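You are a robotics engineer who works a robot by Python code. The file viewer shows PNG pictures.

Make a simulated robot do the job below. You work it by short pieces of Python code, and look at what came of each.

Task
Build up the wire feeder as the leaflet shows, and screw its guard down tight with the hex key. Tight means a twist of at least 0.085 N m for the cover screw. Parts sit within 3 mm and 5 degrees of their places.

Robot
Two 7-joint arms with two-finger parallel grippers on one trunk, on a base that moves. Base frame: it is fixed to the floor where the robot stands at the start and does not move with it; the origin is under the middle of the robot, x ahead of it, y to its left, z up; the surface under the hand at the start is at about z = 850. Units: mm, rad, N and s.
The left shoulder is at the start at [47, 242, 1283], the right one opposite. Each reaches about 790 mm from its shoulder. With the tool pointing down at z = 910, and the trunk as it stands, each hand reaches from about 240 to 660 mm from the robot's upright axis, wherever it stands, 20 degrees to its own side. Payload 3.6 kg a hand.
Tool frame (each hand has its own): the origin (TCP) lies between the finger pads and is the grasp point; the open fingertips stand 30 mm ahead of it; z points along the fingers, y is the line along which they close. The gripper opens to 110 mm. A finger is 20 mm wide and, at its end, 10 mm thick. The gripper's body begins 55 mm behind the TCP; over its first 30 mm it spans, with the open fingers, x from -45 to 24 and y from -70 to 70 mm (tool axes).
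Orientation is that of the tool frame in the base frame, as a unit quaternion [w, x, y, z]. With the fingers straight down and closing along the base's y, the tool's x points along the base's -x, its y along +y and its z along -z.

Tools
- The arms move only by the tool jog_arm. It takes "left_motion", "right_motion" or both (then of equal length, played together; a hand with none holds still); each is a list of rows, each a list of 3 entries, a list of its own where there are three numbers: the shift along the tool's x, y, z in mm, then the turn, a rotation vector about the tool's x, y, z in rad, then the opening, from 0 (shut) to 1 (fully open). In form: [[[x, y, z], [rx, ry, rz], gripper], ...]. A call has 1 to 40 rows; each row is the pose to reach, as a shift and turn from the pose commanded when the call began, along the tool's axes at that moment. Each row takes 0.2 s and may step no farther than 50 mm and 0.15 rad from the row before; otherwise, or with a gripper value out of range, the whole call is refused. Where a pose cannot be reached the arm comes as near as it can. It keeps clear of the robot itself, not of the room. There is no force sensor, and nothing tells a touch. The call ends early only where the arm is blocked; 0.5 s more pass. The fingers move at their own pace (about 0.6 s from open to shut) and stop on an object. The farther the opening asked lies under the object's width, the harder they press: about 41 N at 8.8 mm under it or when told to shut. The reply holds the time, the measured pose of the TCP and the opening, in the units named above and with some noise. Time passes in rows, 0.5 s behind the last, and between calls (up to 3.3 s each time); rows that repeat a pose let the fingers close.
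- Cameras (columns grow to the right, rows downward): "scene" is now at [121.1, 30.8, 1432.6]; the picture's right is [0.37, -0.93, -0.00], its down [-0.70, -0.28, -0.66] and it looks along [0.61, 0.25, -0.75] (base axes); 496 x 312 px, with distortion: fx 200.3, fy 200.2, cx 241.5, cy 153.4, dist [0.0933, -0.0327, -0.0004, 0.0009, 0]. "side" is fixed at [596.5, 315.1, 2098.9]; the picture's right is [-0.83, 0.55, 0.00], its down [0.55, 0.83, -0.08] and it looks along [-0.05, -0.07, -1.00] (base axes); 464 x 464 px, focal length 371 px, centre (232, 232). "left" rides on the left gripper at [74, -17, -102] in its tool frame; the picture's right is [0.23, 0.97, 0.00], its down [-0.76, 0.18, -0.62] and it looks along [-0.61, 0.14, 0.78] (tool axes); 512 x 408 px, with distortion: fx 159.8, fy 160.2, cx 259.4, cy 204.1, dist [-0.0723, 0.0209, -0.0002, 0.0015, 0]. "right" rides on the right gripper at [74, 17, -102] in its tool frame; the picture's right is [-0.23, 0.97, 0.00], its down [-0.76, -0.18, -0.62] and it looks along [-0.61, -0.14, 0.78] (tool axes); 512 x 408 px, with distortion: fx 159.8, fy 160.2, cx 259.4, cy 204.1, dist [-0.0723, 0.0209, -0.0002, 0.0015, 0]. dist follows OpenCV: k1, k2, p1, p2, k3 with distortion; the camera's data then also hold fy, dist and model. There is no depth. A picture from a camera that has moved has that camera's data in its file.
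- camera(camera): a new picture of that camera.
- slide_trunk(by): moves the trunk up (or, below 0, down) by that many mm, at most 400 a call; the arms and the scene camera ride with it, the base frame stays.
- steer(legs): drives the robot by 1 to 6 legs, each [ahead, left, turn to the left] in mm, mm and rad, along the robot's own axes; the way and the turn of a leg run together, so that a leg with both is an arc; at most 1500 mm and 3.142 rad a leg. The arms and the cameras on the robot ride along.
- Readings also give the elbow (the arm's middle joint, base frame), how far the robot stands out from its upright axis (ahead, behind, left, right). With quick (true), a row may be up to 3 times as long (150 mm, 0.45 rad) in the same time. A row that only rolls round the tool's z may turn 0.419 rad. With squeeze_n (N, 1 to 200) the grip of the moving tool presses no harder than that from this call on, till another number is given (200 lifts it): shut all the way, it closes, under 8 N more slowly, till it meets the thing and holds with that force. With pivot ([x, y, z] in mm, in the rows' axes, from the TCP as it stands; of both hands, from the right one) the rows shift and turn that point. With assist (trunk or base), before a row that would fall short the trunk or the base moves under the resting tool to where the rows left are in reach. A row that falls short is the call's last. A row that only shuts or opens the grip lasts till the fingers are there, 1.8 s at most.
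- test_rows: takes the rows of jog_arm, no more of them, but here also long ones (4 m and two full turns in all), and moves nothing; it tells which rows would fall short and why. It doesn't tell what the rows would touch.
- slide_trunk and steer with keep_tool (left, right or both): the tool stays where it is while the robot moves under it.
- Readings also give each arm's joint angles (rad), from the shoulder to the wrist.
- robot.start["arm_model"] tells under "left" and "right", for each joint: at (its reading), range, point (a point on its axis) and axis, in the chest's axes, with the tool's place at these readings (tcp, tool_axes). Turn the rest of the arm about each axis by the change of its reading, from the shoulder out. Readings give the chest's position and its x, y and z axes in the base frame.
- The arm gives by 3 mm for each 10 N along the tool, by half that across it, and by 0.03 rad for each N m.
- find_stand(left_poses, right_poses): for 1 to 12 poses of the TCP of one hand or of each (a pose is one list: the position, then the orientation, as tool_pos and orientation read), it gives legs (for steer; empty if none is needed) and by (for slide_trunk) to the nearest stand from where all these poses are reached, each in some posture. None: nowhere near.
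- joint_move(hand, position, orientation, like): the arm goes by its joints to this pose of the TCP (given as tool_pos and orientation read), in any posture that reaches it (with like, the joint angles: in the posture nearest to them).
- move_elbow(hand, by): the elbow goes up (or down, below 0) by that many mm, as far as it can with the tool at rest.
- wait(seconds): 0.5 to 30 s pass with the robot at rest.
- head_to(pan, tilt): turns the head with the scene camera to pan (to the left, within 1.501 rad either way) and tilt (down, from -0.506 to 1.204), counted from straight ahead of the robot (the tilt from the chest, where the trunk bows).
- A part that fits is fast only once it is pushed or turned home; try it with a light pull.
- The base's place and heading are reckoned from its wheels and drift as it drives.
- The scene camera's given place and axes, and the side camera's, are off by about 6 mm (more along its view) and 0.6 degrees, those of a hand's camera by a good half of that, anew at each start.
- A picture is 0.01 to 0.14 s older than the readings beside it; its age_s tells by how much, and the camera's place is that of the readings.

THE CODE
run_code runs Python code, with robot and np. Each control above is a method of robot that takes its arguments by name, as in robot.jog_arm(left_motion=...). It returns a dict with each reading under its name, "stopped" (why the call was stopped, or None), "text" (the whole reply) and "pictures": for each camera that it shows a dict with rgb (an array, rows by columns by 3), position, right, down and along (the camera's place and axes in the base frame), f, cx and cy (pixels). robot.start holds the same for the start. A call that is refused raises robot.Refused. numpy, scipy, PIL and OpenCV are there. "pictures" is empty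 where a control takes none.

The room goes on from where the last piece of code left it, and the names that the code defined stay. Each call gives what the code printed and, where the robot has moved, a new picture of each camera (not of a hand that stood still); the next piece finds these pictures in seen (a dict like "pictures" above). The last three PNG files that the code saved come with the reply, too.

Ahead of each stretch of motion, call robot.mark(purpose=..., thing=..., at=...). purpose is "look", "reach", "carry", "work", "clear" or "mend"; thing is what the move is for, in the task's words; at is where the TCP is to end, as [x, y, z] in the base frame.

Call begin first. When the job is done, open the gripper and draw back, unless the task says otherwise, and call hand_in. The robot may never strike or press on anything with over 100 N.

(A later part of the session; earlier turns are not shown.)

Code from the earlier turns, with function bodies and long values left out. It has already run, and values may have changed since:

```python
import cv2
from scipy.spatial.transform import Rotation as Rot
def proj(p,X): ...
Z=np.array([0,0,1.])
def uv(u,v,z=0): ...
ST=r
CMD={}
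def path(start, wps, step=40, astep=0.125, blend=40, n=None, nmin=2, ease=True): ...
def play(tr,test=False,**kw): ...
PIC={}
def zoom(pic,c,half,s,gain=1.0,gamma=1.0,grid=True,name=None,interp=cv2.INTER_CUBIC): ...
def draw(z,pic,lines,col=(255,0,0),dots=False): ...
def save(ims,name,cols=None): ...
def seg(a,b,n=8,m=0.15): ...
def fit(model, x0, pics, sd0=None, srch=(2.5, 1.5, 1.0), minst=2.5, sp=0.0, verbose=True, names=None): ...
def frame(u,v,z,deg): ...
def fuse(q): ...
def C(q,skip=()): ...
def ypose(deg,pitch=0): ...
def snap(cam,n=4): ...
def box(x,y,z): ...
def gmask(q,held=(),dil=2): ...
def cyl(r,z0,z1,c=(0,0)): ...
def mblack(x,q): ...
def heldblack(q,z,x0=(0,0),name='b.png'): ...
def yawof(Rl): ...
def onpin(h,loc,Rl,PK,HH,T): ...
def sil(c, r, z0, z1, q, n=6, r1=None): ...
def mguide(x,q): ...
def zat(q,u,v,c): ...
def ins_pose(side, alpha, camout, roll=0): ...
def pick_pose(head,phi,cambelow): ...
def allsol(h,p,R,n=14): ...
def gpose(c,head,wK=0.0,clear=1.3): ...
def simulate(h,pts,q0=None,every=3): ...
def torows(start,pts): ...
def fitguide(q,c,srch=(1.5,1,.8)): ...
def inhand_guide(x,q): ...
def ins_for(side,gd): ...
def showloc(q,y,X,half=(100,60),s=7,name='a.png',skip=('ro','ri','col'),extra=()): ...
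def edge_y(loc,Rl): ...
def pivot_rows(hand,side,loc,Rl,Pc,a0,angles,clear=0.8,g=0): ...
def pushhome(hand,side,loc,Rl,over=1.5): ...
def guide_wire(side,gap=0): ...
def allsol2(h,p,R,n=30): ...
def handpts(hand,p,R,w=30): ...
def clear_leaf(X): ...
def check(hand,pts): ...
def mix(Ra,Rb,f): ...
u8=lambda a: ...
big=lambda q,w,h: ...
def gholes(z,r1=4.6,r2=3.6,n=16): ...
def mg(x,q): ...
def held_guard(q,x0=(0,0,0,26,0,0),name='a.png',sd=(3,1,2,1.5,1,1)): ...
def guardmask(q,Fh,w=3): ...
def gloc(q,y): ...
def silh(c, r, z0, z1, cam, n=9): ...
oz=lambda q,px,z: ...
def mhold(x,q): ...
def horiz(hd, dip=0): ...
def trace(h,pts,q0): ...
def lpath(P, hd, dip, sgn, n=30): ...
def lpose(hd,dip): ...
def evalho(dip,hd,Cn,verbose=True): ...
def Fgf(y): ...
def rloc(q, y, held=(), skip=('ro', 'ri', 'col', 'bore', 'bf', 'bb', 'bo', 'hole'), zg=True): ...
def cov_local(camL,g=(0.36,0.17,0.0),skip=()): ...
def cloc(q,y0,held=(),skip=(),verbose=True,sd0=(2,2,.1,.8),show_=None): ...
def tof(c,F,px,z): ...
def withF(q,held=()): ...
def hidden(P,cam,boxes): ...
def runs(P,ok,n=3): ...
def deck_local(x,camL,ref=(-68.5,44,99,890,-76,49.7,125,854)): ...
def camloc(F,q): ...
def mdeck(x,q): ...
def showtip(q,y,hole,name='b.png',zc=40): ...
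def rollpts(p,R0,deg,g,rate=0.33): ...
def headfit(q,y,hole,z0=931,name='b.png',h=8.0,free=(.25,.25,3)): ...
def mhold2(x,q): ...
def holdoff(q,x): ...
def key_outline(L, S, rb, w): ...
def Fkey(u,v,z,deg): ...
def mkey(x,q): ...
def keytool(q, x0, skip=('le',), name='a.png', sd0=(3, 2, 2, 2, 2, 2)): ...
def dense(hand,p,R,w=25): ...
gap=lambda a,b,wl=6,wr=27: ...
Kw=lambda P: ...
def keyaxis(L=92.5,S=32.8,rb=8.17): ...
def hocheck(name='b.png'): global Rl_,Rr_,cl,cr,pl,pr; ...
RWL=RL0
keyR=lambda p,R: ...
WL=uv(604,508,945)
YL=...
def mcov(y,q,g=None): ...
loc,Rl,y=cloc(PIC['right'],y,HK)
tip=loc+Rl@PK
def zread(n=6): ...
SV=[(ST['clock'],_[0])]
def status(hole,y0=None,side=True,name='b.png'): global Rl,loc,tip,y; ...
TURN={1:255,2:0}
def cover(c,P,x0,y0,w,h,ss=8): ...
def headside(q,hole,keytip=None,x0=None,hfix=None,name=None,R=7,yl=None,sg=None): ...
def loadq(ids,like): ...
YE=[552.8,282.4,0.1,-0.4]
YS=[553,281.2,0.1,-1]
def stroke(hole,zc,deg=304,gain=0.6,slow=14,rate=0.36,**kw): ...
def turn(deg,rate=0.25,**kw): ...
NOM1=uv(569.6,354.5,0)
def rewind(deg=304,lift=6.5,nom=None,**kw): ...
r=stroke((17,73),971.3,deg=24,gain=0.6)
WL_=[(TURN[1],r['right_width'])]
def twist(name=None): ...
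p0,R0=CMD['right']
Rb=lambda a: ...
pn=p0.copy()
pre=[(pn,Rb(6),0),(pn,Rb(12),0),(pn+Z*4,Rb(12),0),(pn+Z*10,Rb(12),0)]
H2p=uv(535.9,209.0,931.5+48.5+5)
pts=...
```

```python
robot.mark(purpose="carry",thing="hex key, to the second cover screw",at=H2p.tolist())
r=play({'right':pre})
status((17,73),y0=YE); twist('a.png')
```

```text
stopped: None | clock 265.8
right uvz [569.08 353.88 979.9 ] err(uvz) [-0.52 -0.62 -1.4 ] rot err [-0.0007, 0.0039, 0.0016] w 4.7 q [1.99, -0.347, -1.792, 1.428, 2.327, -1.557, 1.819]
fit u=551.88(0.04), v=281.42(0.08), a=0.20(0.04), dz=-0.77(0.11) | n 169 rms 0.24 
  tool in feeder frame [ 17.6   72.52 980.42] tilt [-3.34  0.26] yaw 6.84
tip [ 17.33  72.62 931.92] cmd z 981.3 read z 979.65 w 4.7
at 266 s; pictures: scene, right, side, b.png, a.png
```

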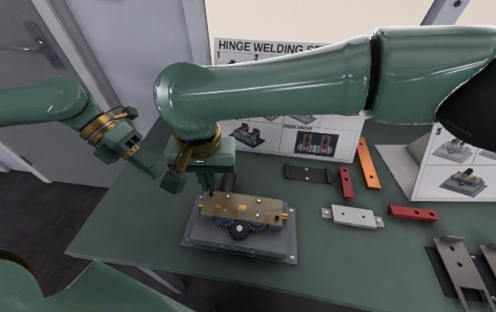

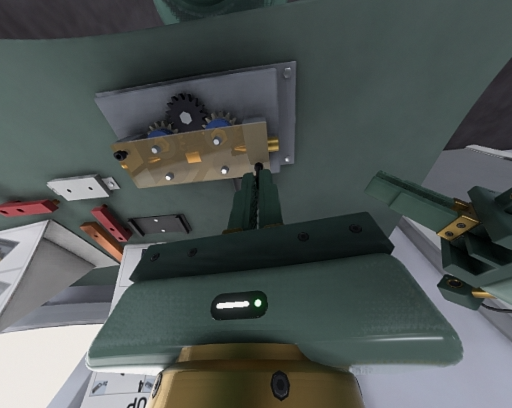

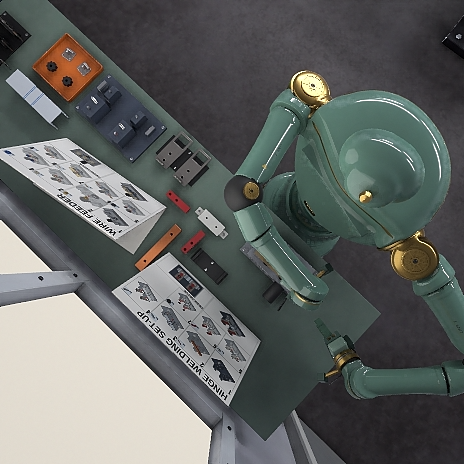

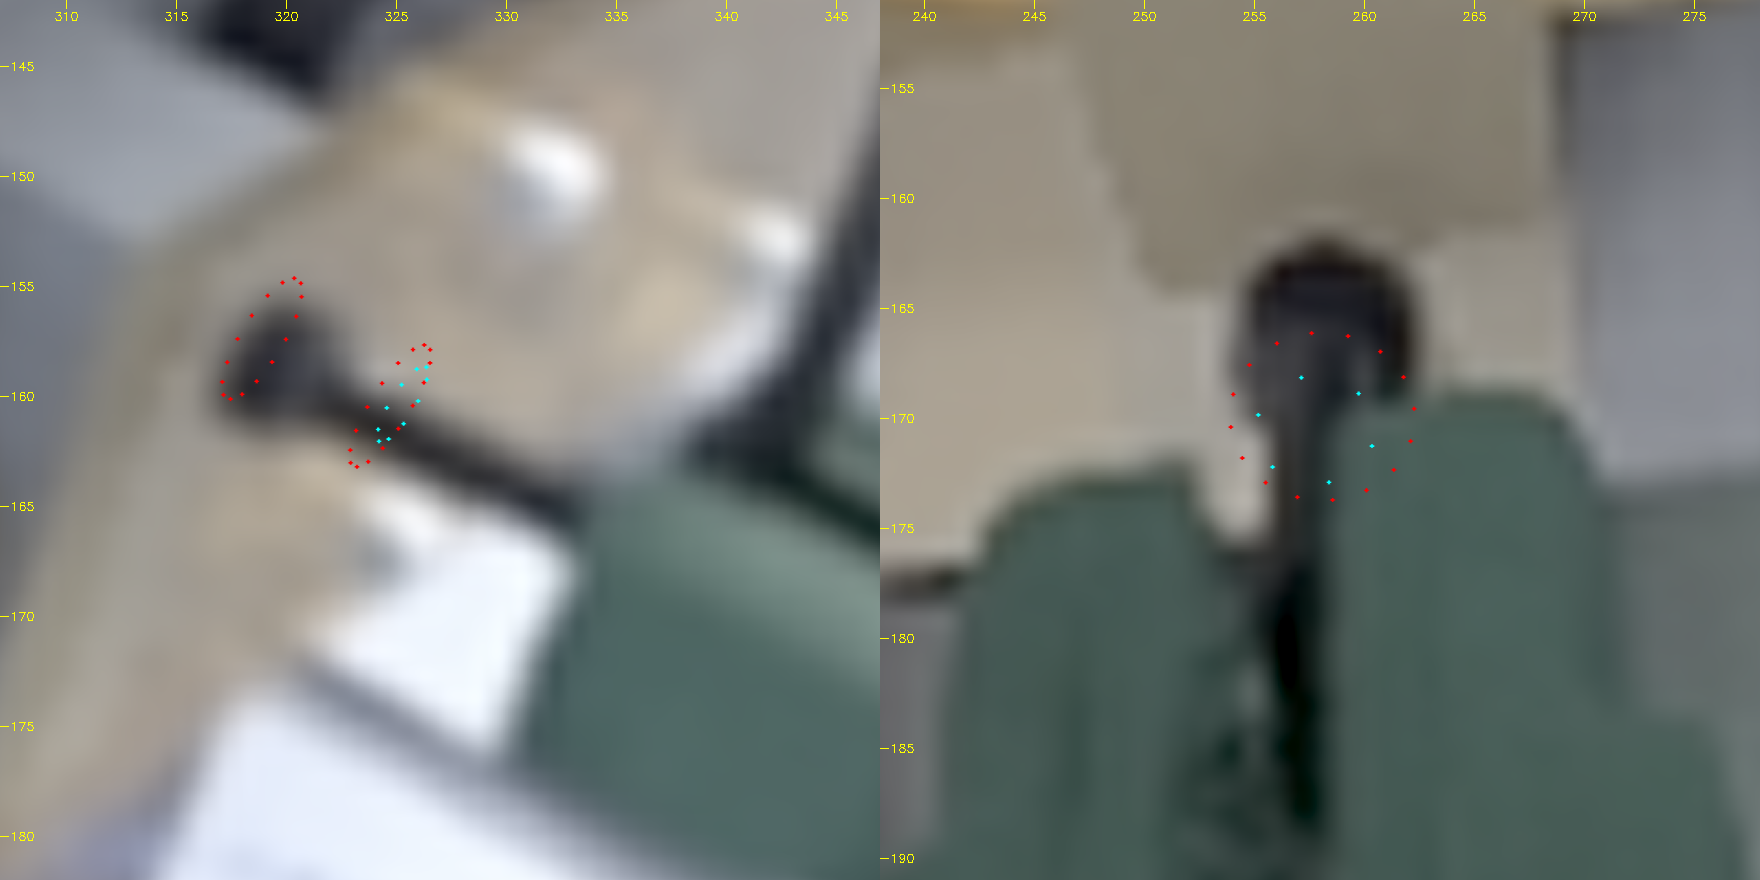

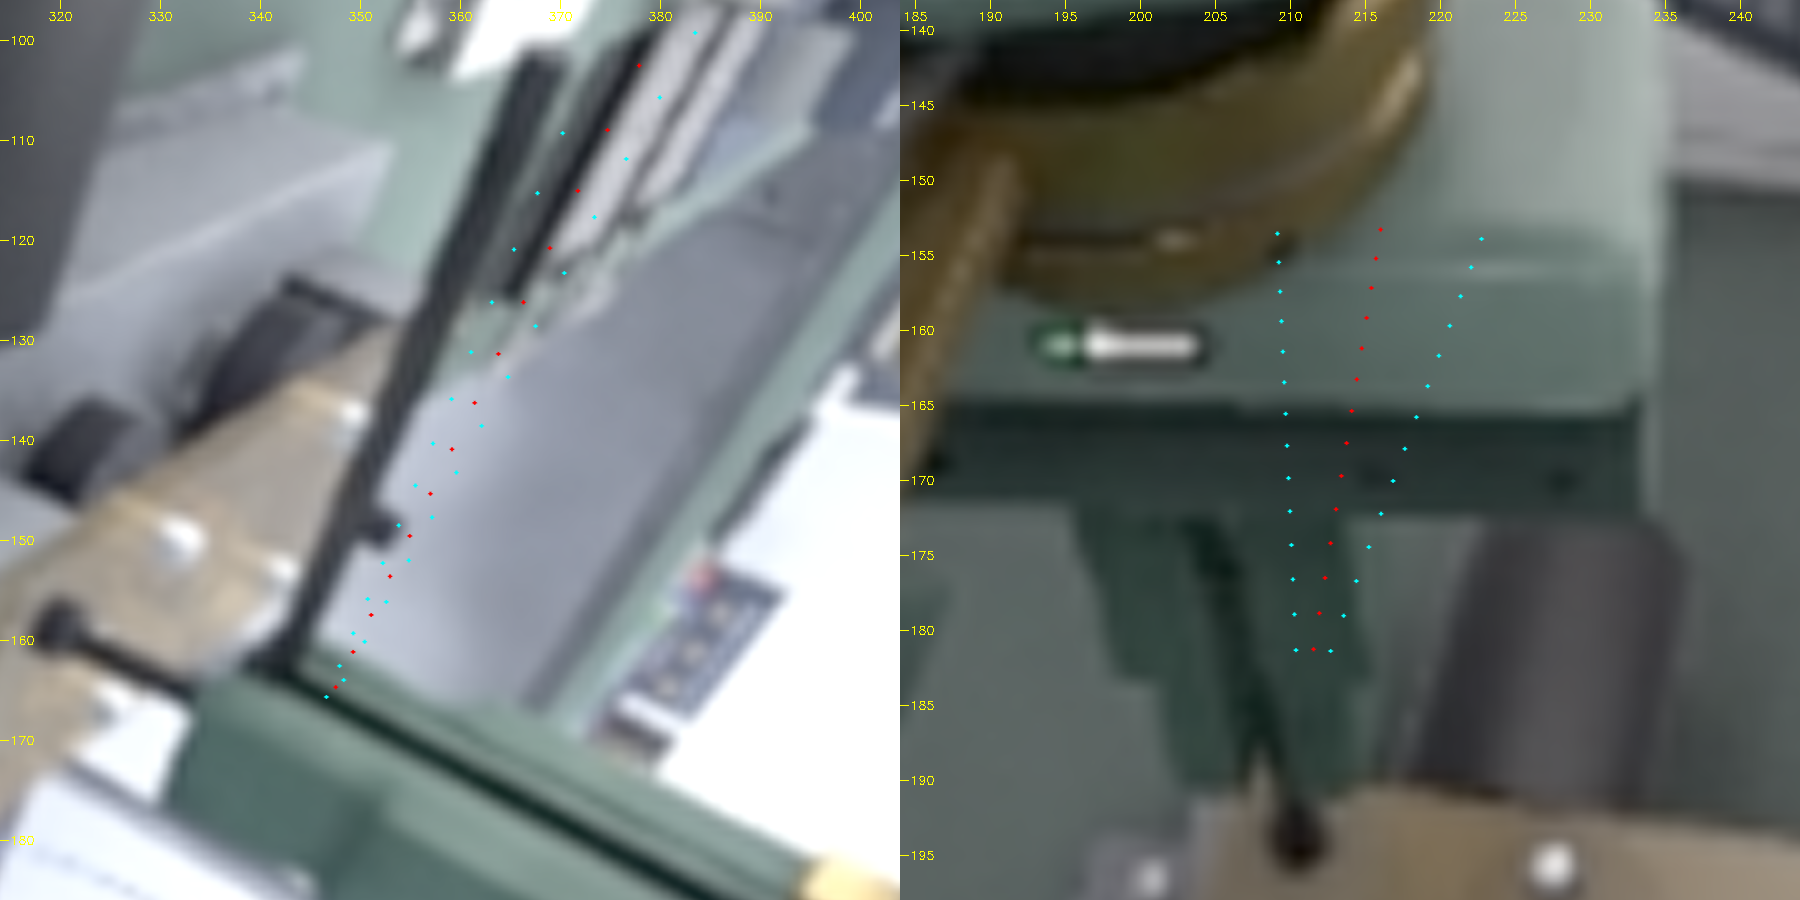

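```python
def keyside(q,x0,hole,name='a.png',sd=(.5,.5,2,10,3,.5),yl=None):
    c=C(q); c['mask']=gmask(q)
    p,R=fuse(PIC['right'])['ftool']; w=ST['right_width']/2+.5
    for s in(1,-1):
        for h in(box([-10.5,10.5],[s*w*0,s*(w+10)],[0,30.5]),box([-10.5,10.5],[s*w*0,s*(w+15.5)],[-55,0])):
            m=np.zeros_like(c['mask']); cv2.fillConvexPoly(m,cv2.convexHull(np.round(proj(c,h@R.T+p)).astype(np.int32)),1); c['mask']|=cv2.dilate(m,np.ones((3,3),np.uint8))*(0 if False else 1)
    if yl is None: yl=fit(mcov,YL,[c],sd0=(2,2,.1,.8),srch=(2,1.2,.8),verbose=False)
    F=frame(yl[0],yl[1],yl[3],yl[2])
    def pose(x):
        Rr=Rot.from_euler('ZYX',[x[3],x[4],x[5]],degrees=True).as_matrix(); t=np.array([hole[0]+x[0],hole[1]+x[1],x[2]]); return t,Rr
    def m(x,qq):
        t,Rr=pose(x); out=[]
        for a,b,r in(([0,0,7],[0,0,22],2.65),([12,0,32.8],[92.5,0,32.8],2.7)):
            A,B=F(t+Rr@a)[0],F(t+Rr@b)[0]; n=np.cross(B-A,qq['position']-(A+B)/2); n/=np.linalg.norm(n)
            out+=[(seg(A+s*r*n,B+s*r*n,6 if a[0]==0 else 18,.04),0) for s in(1,-1)]
        d=(B-A)/np.linalg.norm(B-A); n2=np.cross(d,n); e=B+n2*2.2*np.sign((proj(qq,B+n2)-proj(qq,B))[0]@(proj(qq,B)-proj(qq,A))[0]); out.append((seg(e-2.7*n,e+2.7*n,4,.3),0))
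        return out
    x=fit(m,x0,[c],sd0=sd,srch=(3,1.5,1),names='dx dy ztip az pitch roll')
    t,Rr=pose(x); z=zoom(c,proj(c,F(t+Rr@[35,0,28]))[0],(42,45),12,gamma=.7); draw(z,c,[e[0] for e in m(x,c)],dots=True); save([z],name); return x
QK=snap('left'); xk1=keyside(QK,[0,0,923.7,8,0,0],(17,73))
xk1=keyside(QK,xk1,(17,73))
print(yawof(fuse(PIC['right'])['ftool'][1]))
```

```text
fit dx=-1.64(0.44), dy=-0.11(0.51), ztip=923.48(0.34), az=10.17(0.58), pitch=0.02(0.29), roll=0.07(0.50) | n 46 rms 0.36 
fit dx=-1.92(0.39), dy=-0.42(0.54), ztip=923.36(0.35), az=10.04(0.53), pitch=0.02(0.28), roll=0.18(0.51) | n 46 rms 0.36 
19.759611207170362
at 266 s; pictures: a.png
```

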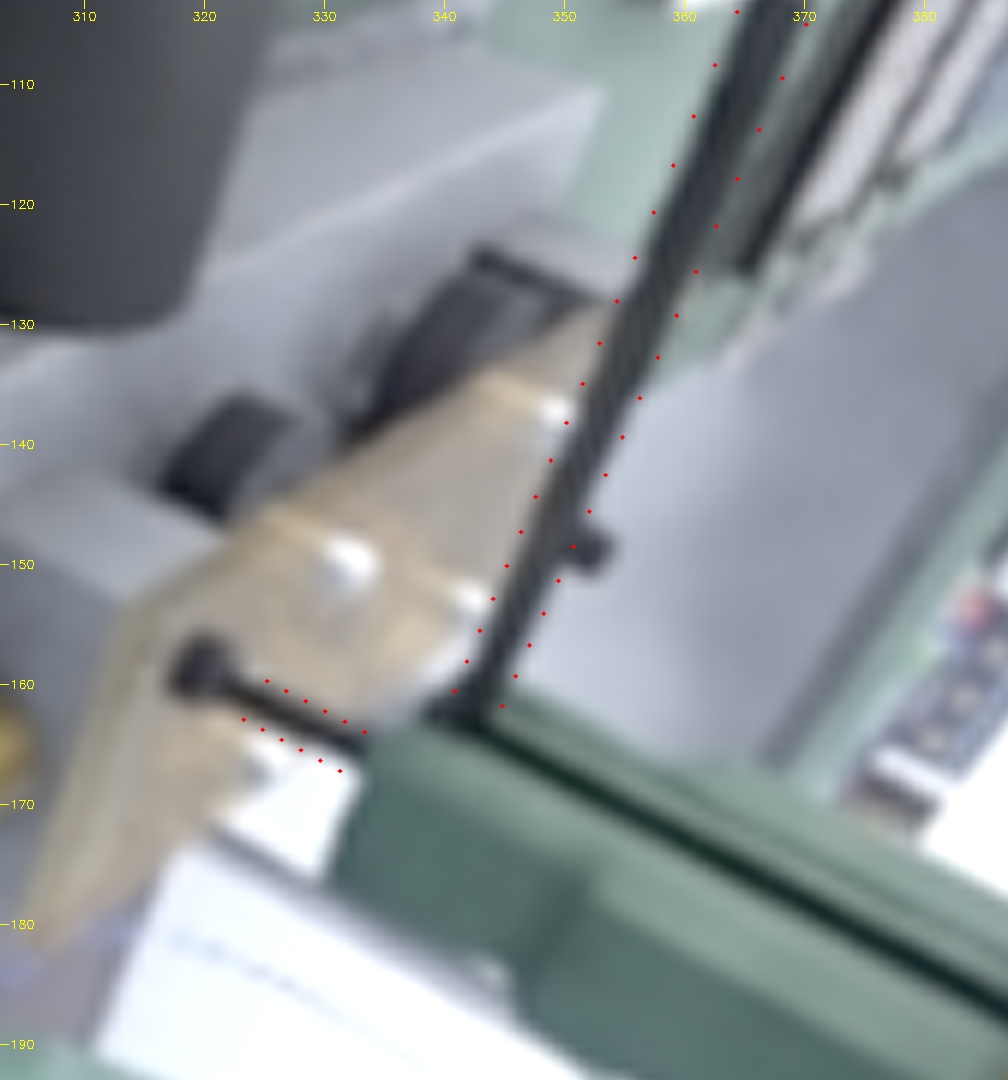

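```python
p0,R0=CMD['right']; p1=p0.copy(); p1[2]=970.6
robot.mark(purpose="mend",thing="hex key (grip slid up)",at=p1.tolist())
r=play({'right':[(p0+(p1-p0)*f,R0,0) for f in(.25,.55,.8,1)]})
status((17,73),y0=YE); xk1=keyside(SV[-1][1],xk1,(17,73))
```

```text
stopped: None | clock 266.8
right uvz [568.41 354.55 976.  ] err(uvz) [-1.19  0.05  5.4 ] rot err [0.0043, -0.0013, -0.0004] w 4.8 q [1.983, -0.349, -1.798, 1.431, 2.311, -1.548, 1.82]
fit u=552.53(0.04), v=282.15(0.07), a=0.15(0.04), dz=-0.79(0.11) | n 167 rms 0.26 
  tool in feeder frame [ 17.43  72.44 977.46] tilt [3.46 3.3 ] yaw 6.78
tip [ 17.48  72.69 928.96] cmd z 970.6 read z 976.67 w 4.8
fit dx=-2.28(0.37), dy=-0.65(0.51), ztip=922.80(0.36), az=10.24(0.49), pitch=-0.36(0.28), roll=0.25(0.50) | n 43 rms 0.34
at 267 s; pictures: scene, right, side, b.png, a.png
```

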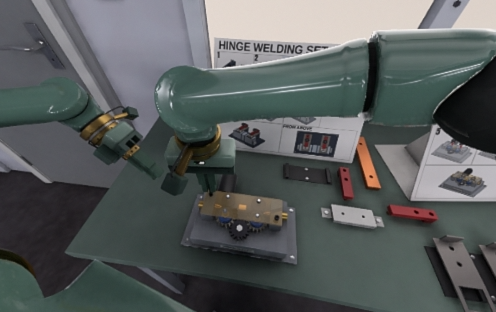

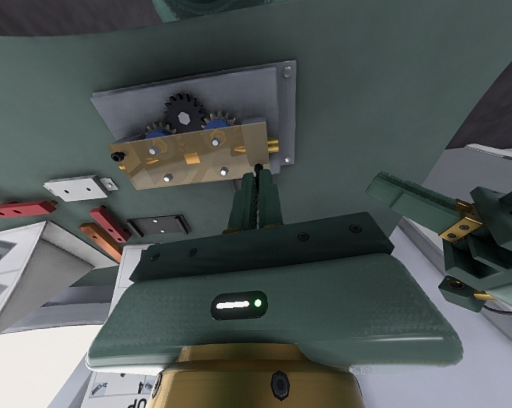

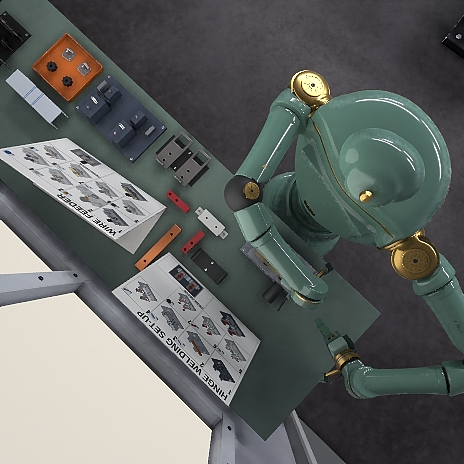

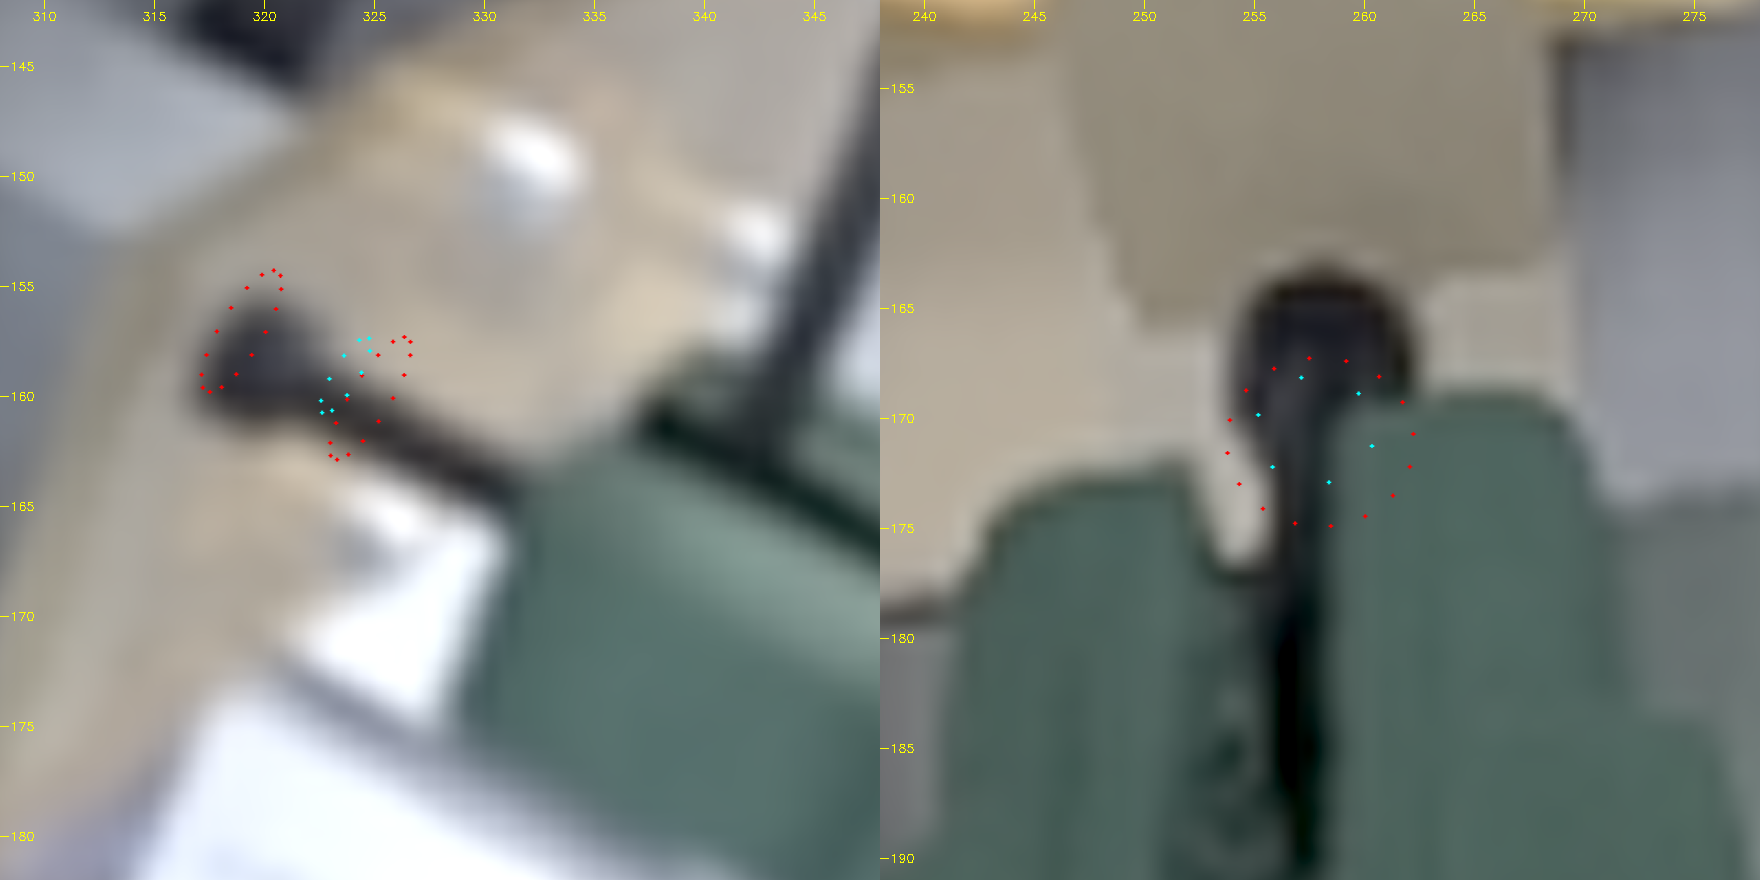

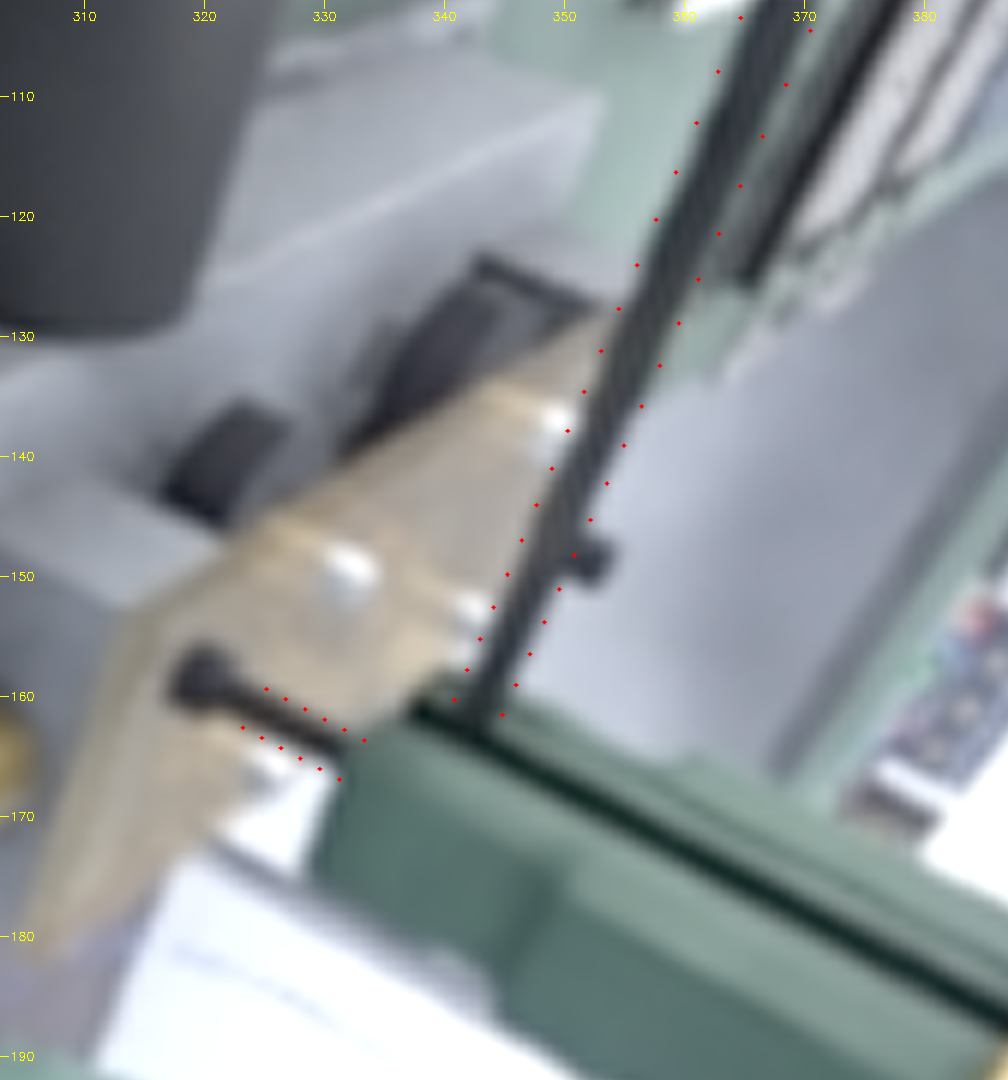

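```python
p0,R0=CMD['right']; p1=p0.copy(); p1[2]=970.8
r=play({'right':[(p1,R0,0),(p1,R0,0)]},squeeze_n=4)
status((17,73),y0=YE); xk1=keyside(SV[-1][1],xk1,(17,73))
```

```text
stopped: None | clock 267.4
right uvz [569.65 353.65 973.9 ] err(uvz) [ 0.05 -0.85  3.1 ] rot err [0.0013, 0.0043, -0.0004] w 5.2 q [1.976, -0.351, -1.801, 1.426, 2.311, -1.546, 1.815]
fit u=552.93(0.04), v=281.50(0.07), a=0.19(0.04), dz=-0.12(0.10) | n 170 rms 0.28 
  tool in feeder frame [ 17.62  72.55 974.09] tilt [-2.38  1.46] yaw 6.83
tip [ 17.39  72.7  925.59] cmd z 970.8 read z 973.96 w 5.2
fit dx=-2.63(0.41), dy=-0.82(0.49), ztip=922.82(0.35), az=9.99(0.57), pitch=0.01(0.28), roll=0.32(0.50) | n 39 rms 0.31
at 267 s; pictures: scene, right, side, b.png, a.png
```

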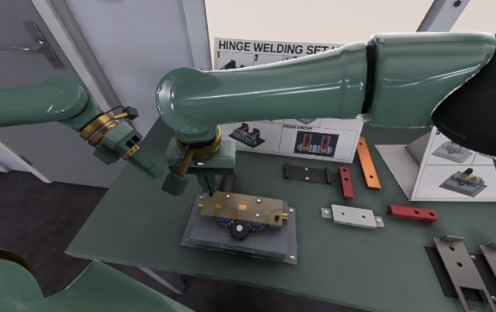

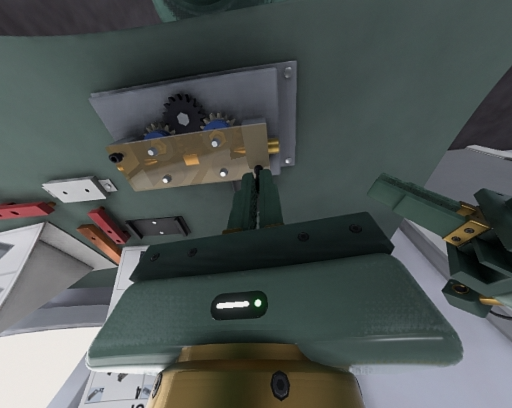

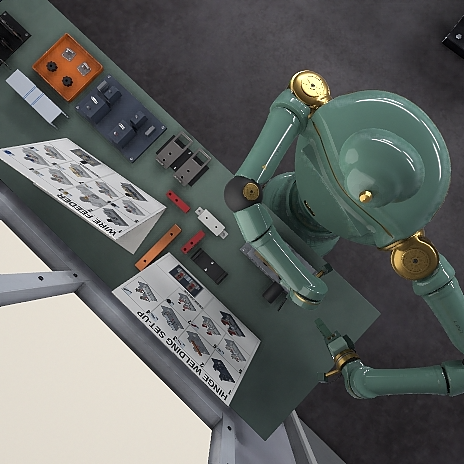

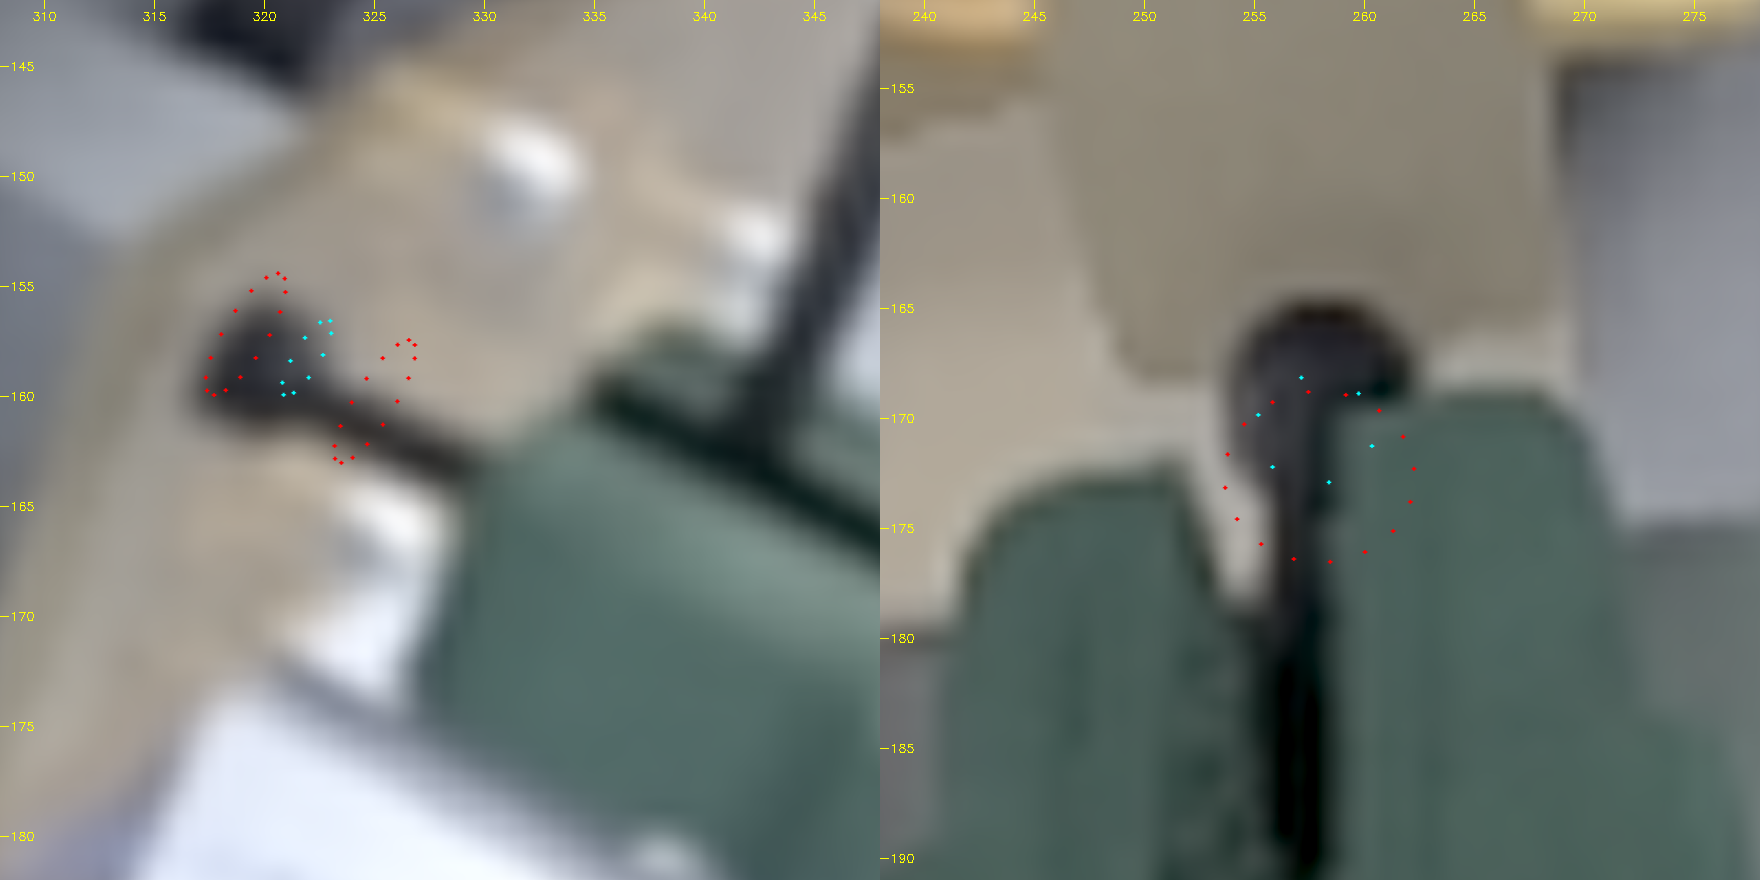

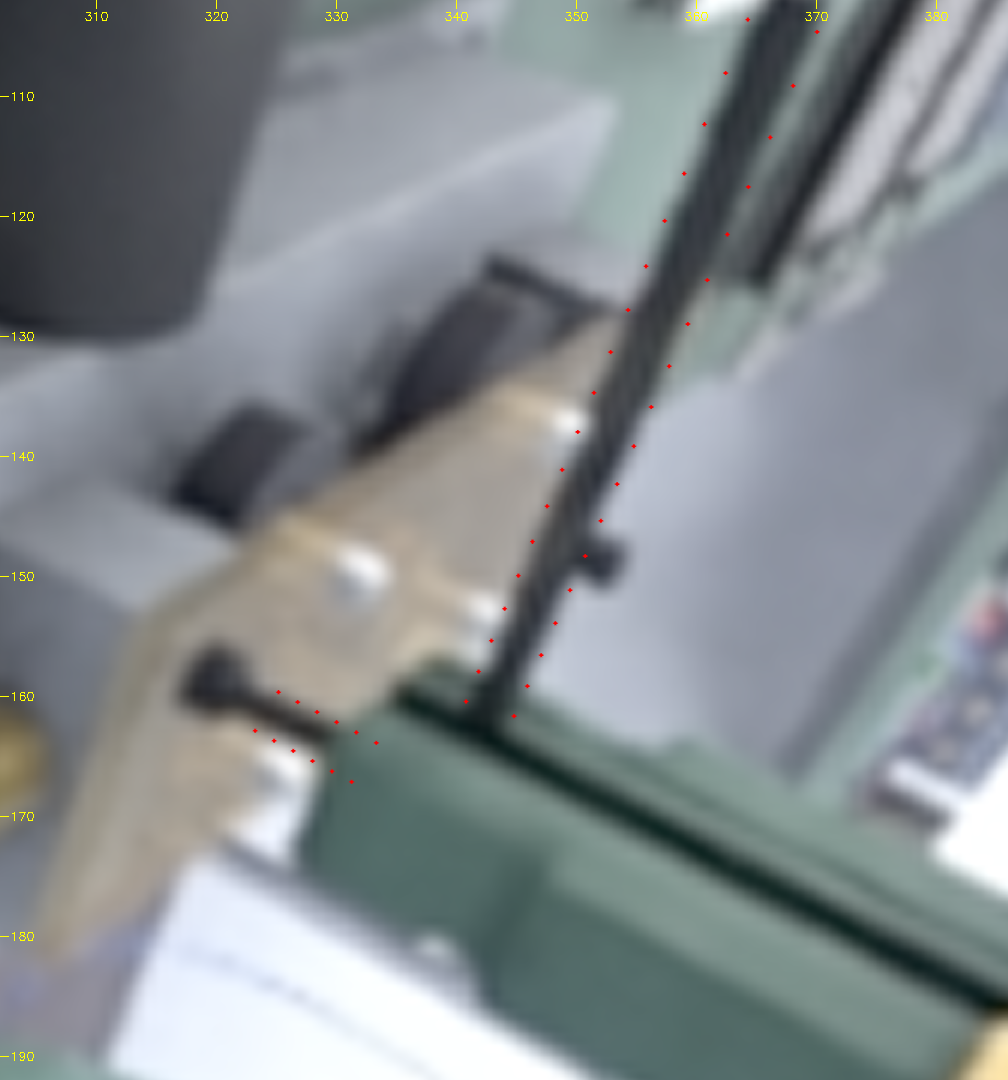

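```python
p0,R0=CMD['right']; p1=p0.copy(); p1[2]=973.2
Rb=lambda a:R0@Rot.from_rotvec([0,0,-np.radians(a)]).as_matrix()
r=play({'right':[(p1,Rb(3),0),(p1,Rb(6.5),0),(p1,Rb(6.5),0)]},squeeze_n=35)
status((17,73),y0=YE,side=False); QK=snap('left'); xk1=keyside(QK,xk1,(17,73))
PKz=loc[2]-923.75; print('tip z in tool',PKz)
if r['right_width']<4.45:
    r=play({'right':[(p1+Z*3,Rb(6.5),0),(p1+Z*7,Rb(6.5),0),(p1+Z*10,Rb(6.5),0)]})
    status((17,73),y0=YE); x0_=xk1.copy(); x0_[2]+=9; xk2=keyside(SV[-1][1],x0_,(17,73),sd=(1,1,3,10,3,.5))
```

```text
stopped: None | clock 268.3
right uvz [570.22 355.27 974.6 ] err(uvz) [0.62 0.77 1.4 ] rot err [-0.0034, -0.0029, -0.0016] w 4.1 q [1.96, -0.353, -1.785, 1.422, 2.299, -1.576, 1.721]
fit u=553.71(0.04), v=282.27(0.07), a=0.22(0.04), dz=-0.07(0.10) | n 165 rms 0.31 
  tool in feeder frame [ 17.29  73.09 974.68] tilt [ 2.37 -3.82] yaw 13.25
tip [ 17.28  72.98 926.18] cmd z 973.2 read z 974.6 w 4.1
fit dx=-2.41(0.43), dy=-1.38(0.67), ztip=923.71(0.34), az=12.14(0.53), pitch=0.74(0.24), roll=0.42(0.51) | n 38 rms 0.27 
tip z in tool 50.92695411943703
stopped: None | clock 269.1
right uvz [568.68 354.38 983.8 ] err(uvz) [-0.92 -0.12  0.6 ] rot err [0.0014, -0.0058, -0.0036] w 4.1 q [1.979, -0.342, -1.772, 1.433, 2.314, -1.585, 1.728]
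fit u=551.98(0.04), v=282.12(0.07), a=0.06(0.04), dz=-0.56(0.11) | n 161 rms 0.26 
  tool in feeder frame [ 16.91  72.7  984.47] tilt [5.75 0.07] yaw 13.26
tip [ 17.07  72.78 935.97] cmd z 983.2 read z 983.91 w 4.1
fit dx=-2.14(0.80), dy=-2.70(1.27), ztip=934.31(0.38), az=13.35(0.74), pitch=0.32(0.26), roll=0.50(0.51) | n 37 rms 0.35
at 269 s; pictures: scene, right, side, b.png, a.png
```

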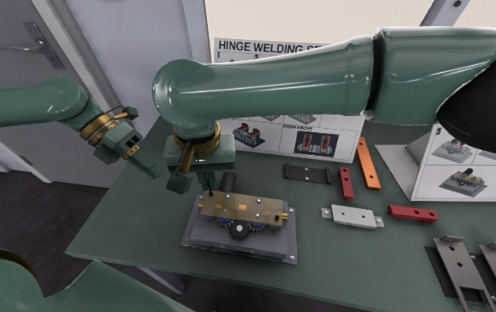

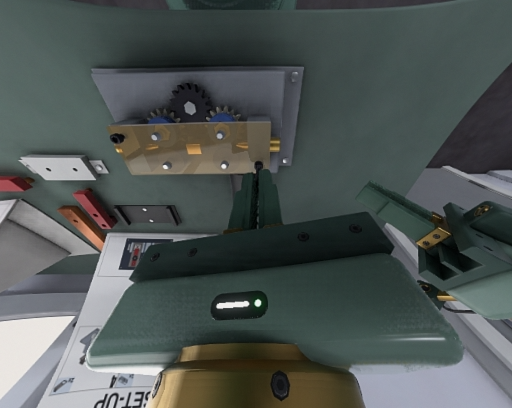

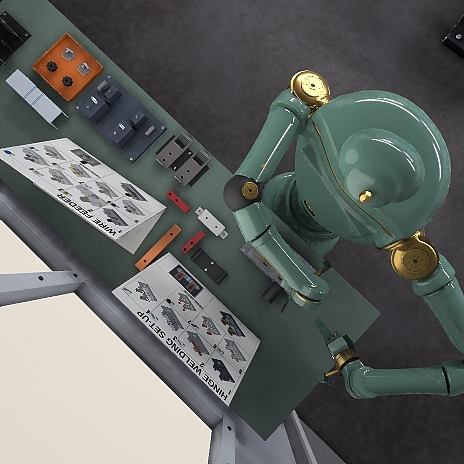

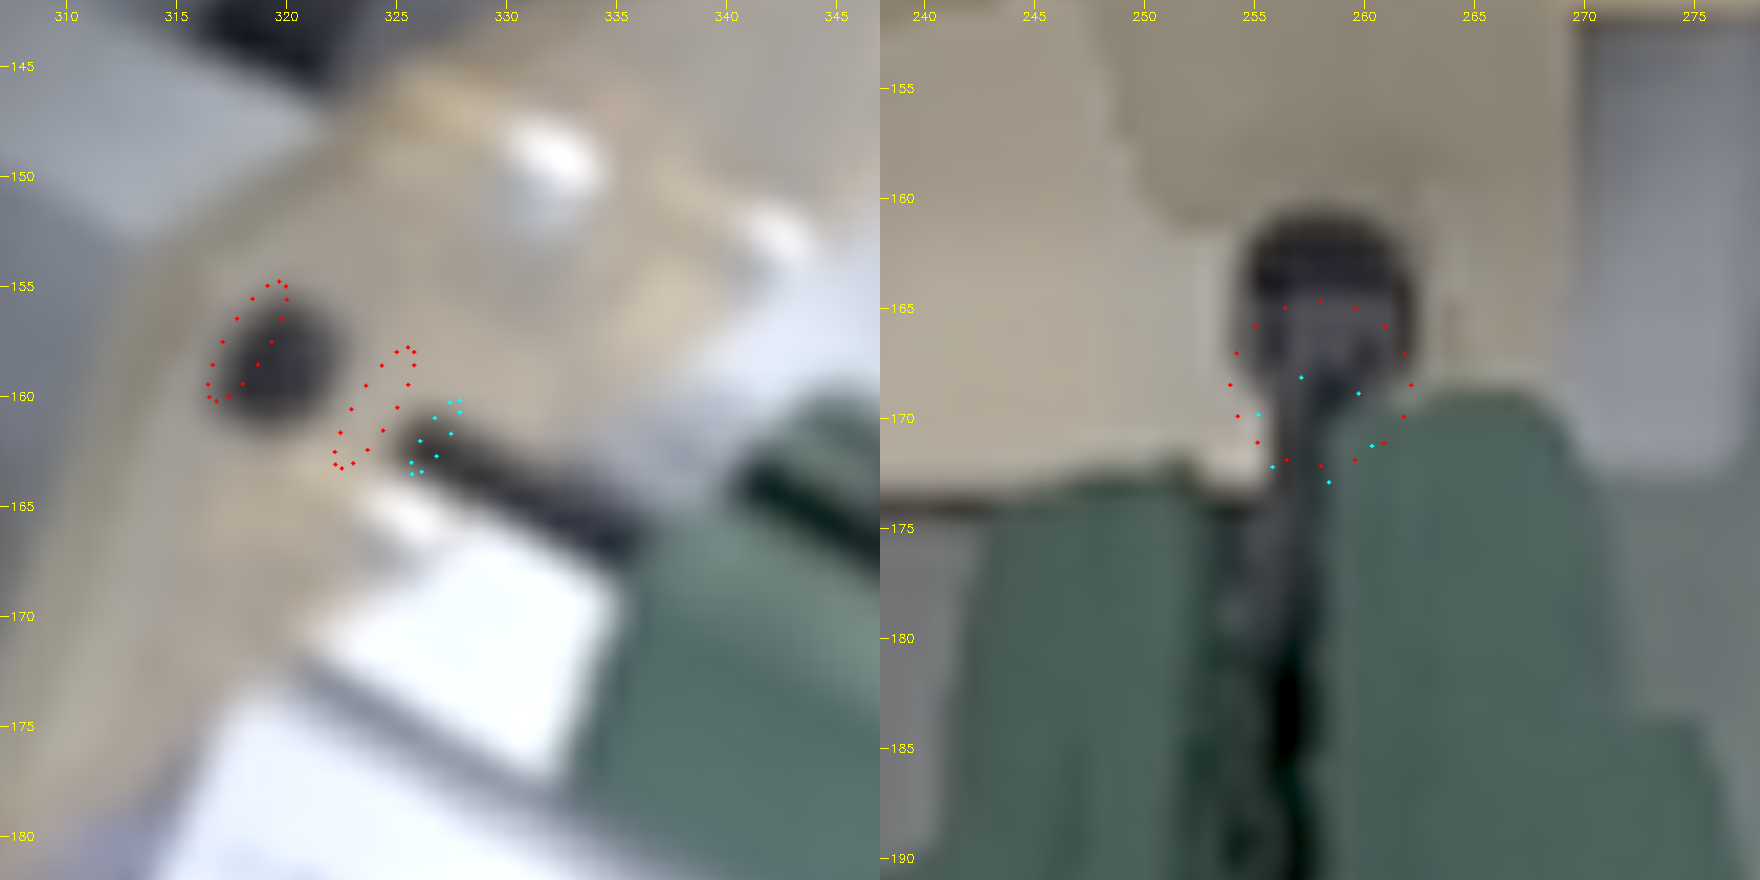

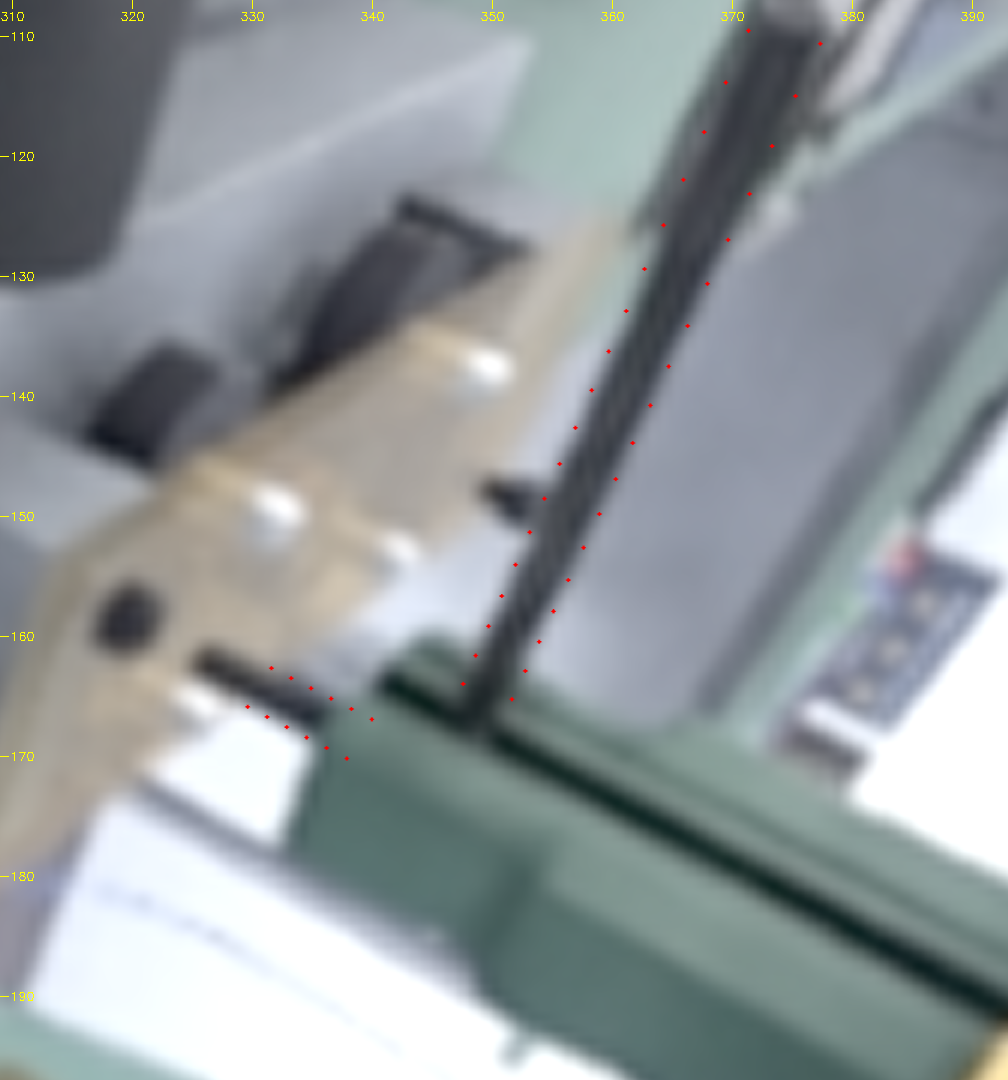

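```python
PK=np.array([0.4,0.1,50.3]); HK=[cyl(3.2,17,52),box([-95,3],[-3,3],[14,21])]
p0,R0=CMD['right']; H2p=uv(535.9,209.0,931.5+50.3+5)
pts=path((p0,R0,0),[(uv(564,330,996),ypose(70),0),(uv(553,285,996),ypose(142),0),(uv(541,230,996),ypose(215),0),(H2p,ypose(274),0)],step=40,astep=0.145,n=33,blend=30,ease=False)
print([int(keyR(b[0],b[1])[:,2].min()-1.8) for b in pts][::2])
t=play({'right':pts},test=True)
if 'every row' in t['text']:
    robot.mark(purpose="carry",thing="hex key, to the second cover screw",at=H2p.tolist())
    r=play({'right':pts},squeeze_n=35)
    status((-17,-73),y0=[552.9,281.5,0.1,-0.3]); cloc(PIC['right'],y,HK,verbose=False,show_='a.png')
    print([l for l in ST['text'].split('\n') if 'allow' in l])
```

```text
[934, 938, 941, 945, 945, 945, 945, 945, 945, 945, 945, 945, 945, 943, 941, 938, 936]
every row is in reach
stopped: None | clock 276.3
right uvz [536.21 207.33 986.6 ] err(uvz) [ 0.31 -1.67 -0.2 ] rot err [0.0028, 0.0004, -0.0052] w 4.1 q [1.452, 0.122, -1.309, 1.998, 2.321, -2.409, -2.276]
fit u=553.04(0.04), v=281.34(0.14), a=0.19(0.05), dz=-1.18(0.17) | n 111 rms 0.2 
  tool in feeder frame [-17.07 -73.29 987.82] tilt [-0.37  1.58] yaw -86.44
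tip [-17.01 -72.8  937.52] cmd z 986.8 read z 986.64 w 4.1
["right joints allow a turn about the tool's z of: [6.283, -1.047]"]
at 276 s; pictures: scene, right, side, b.png, a.png
```

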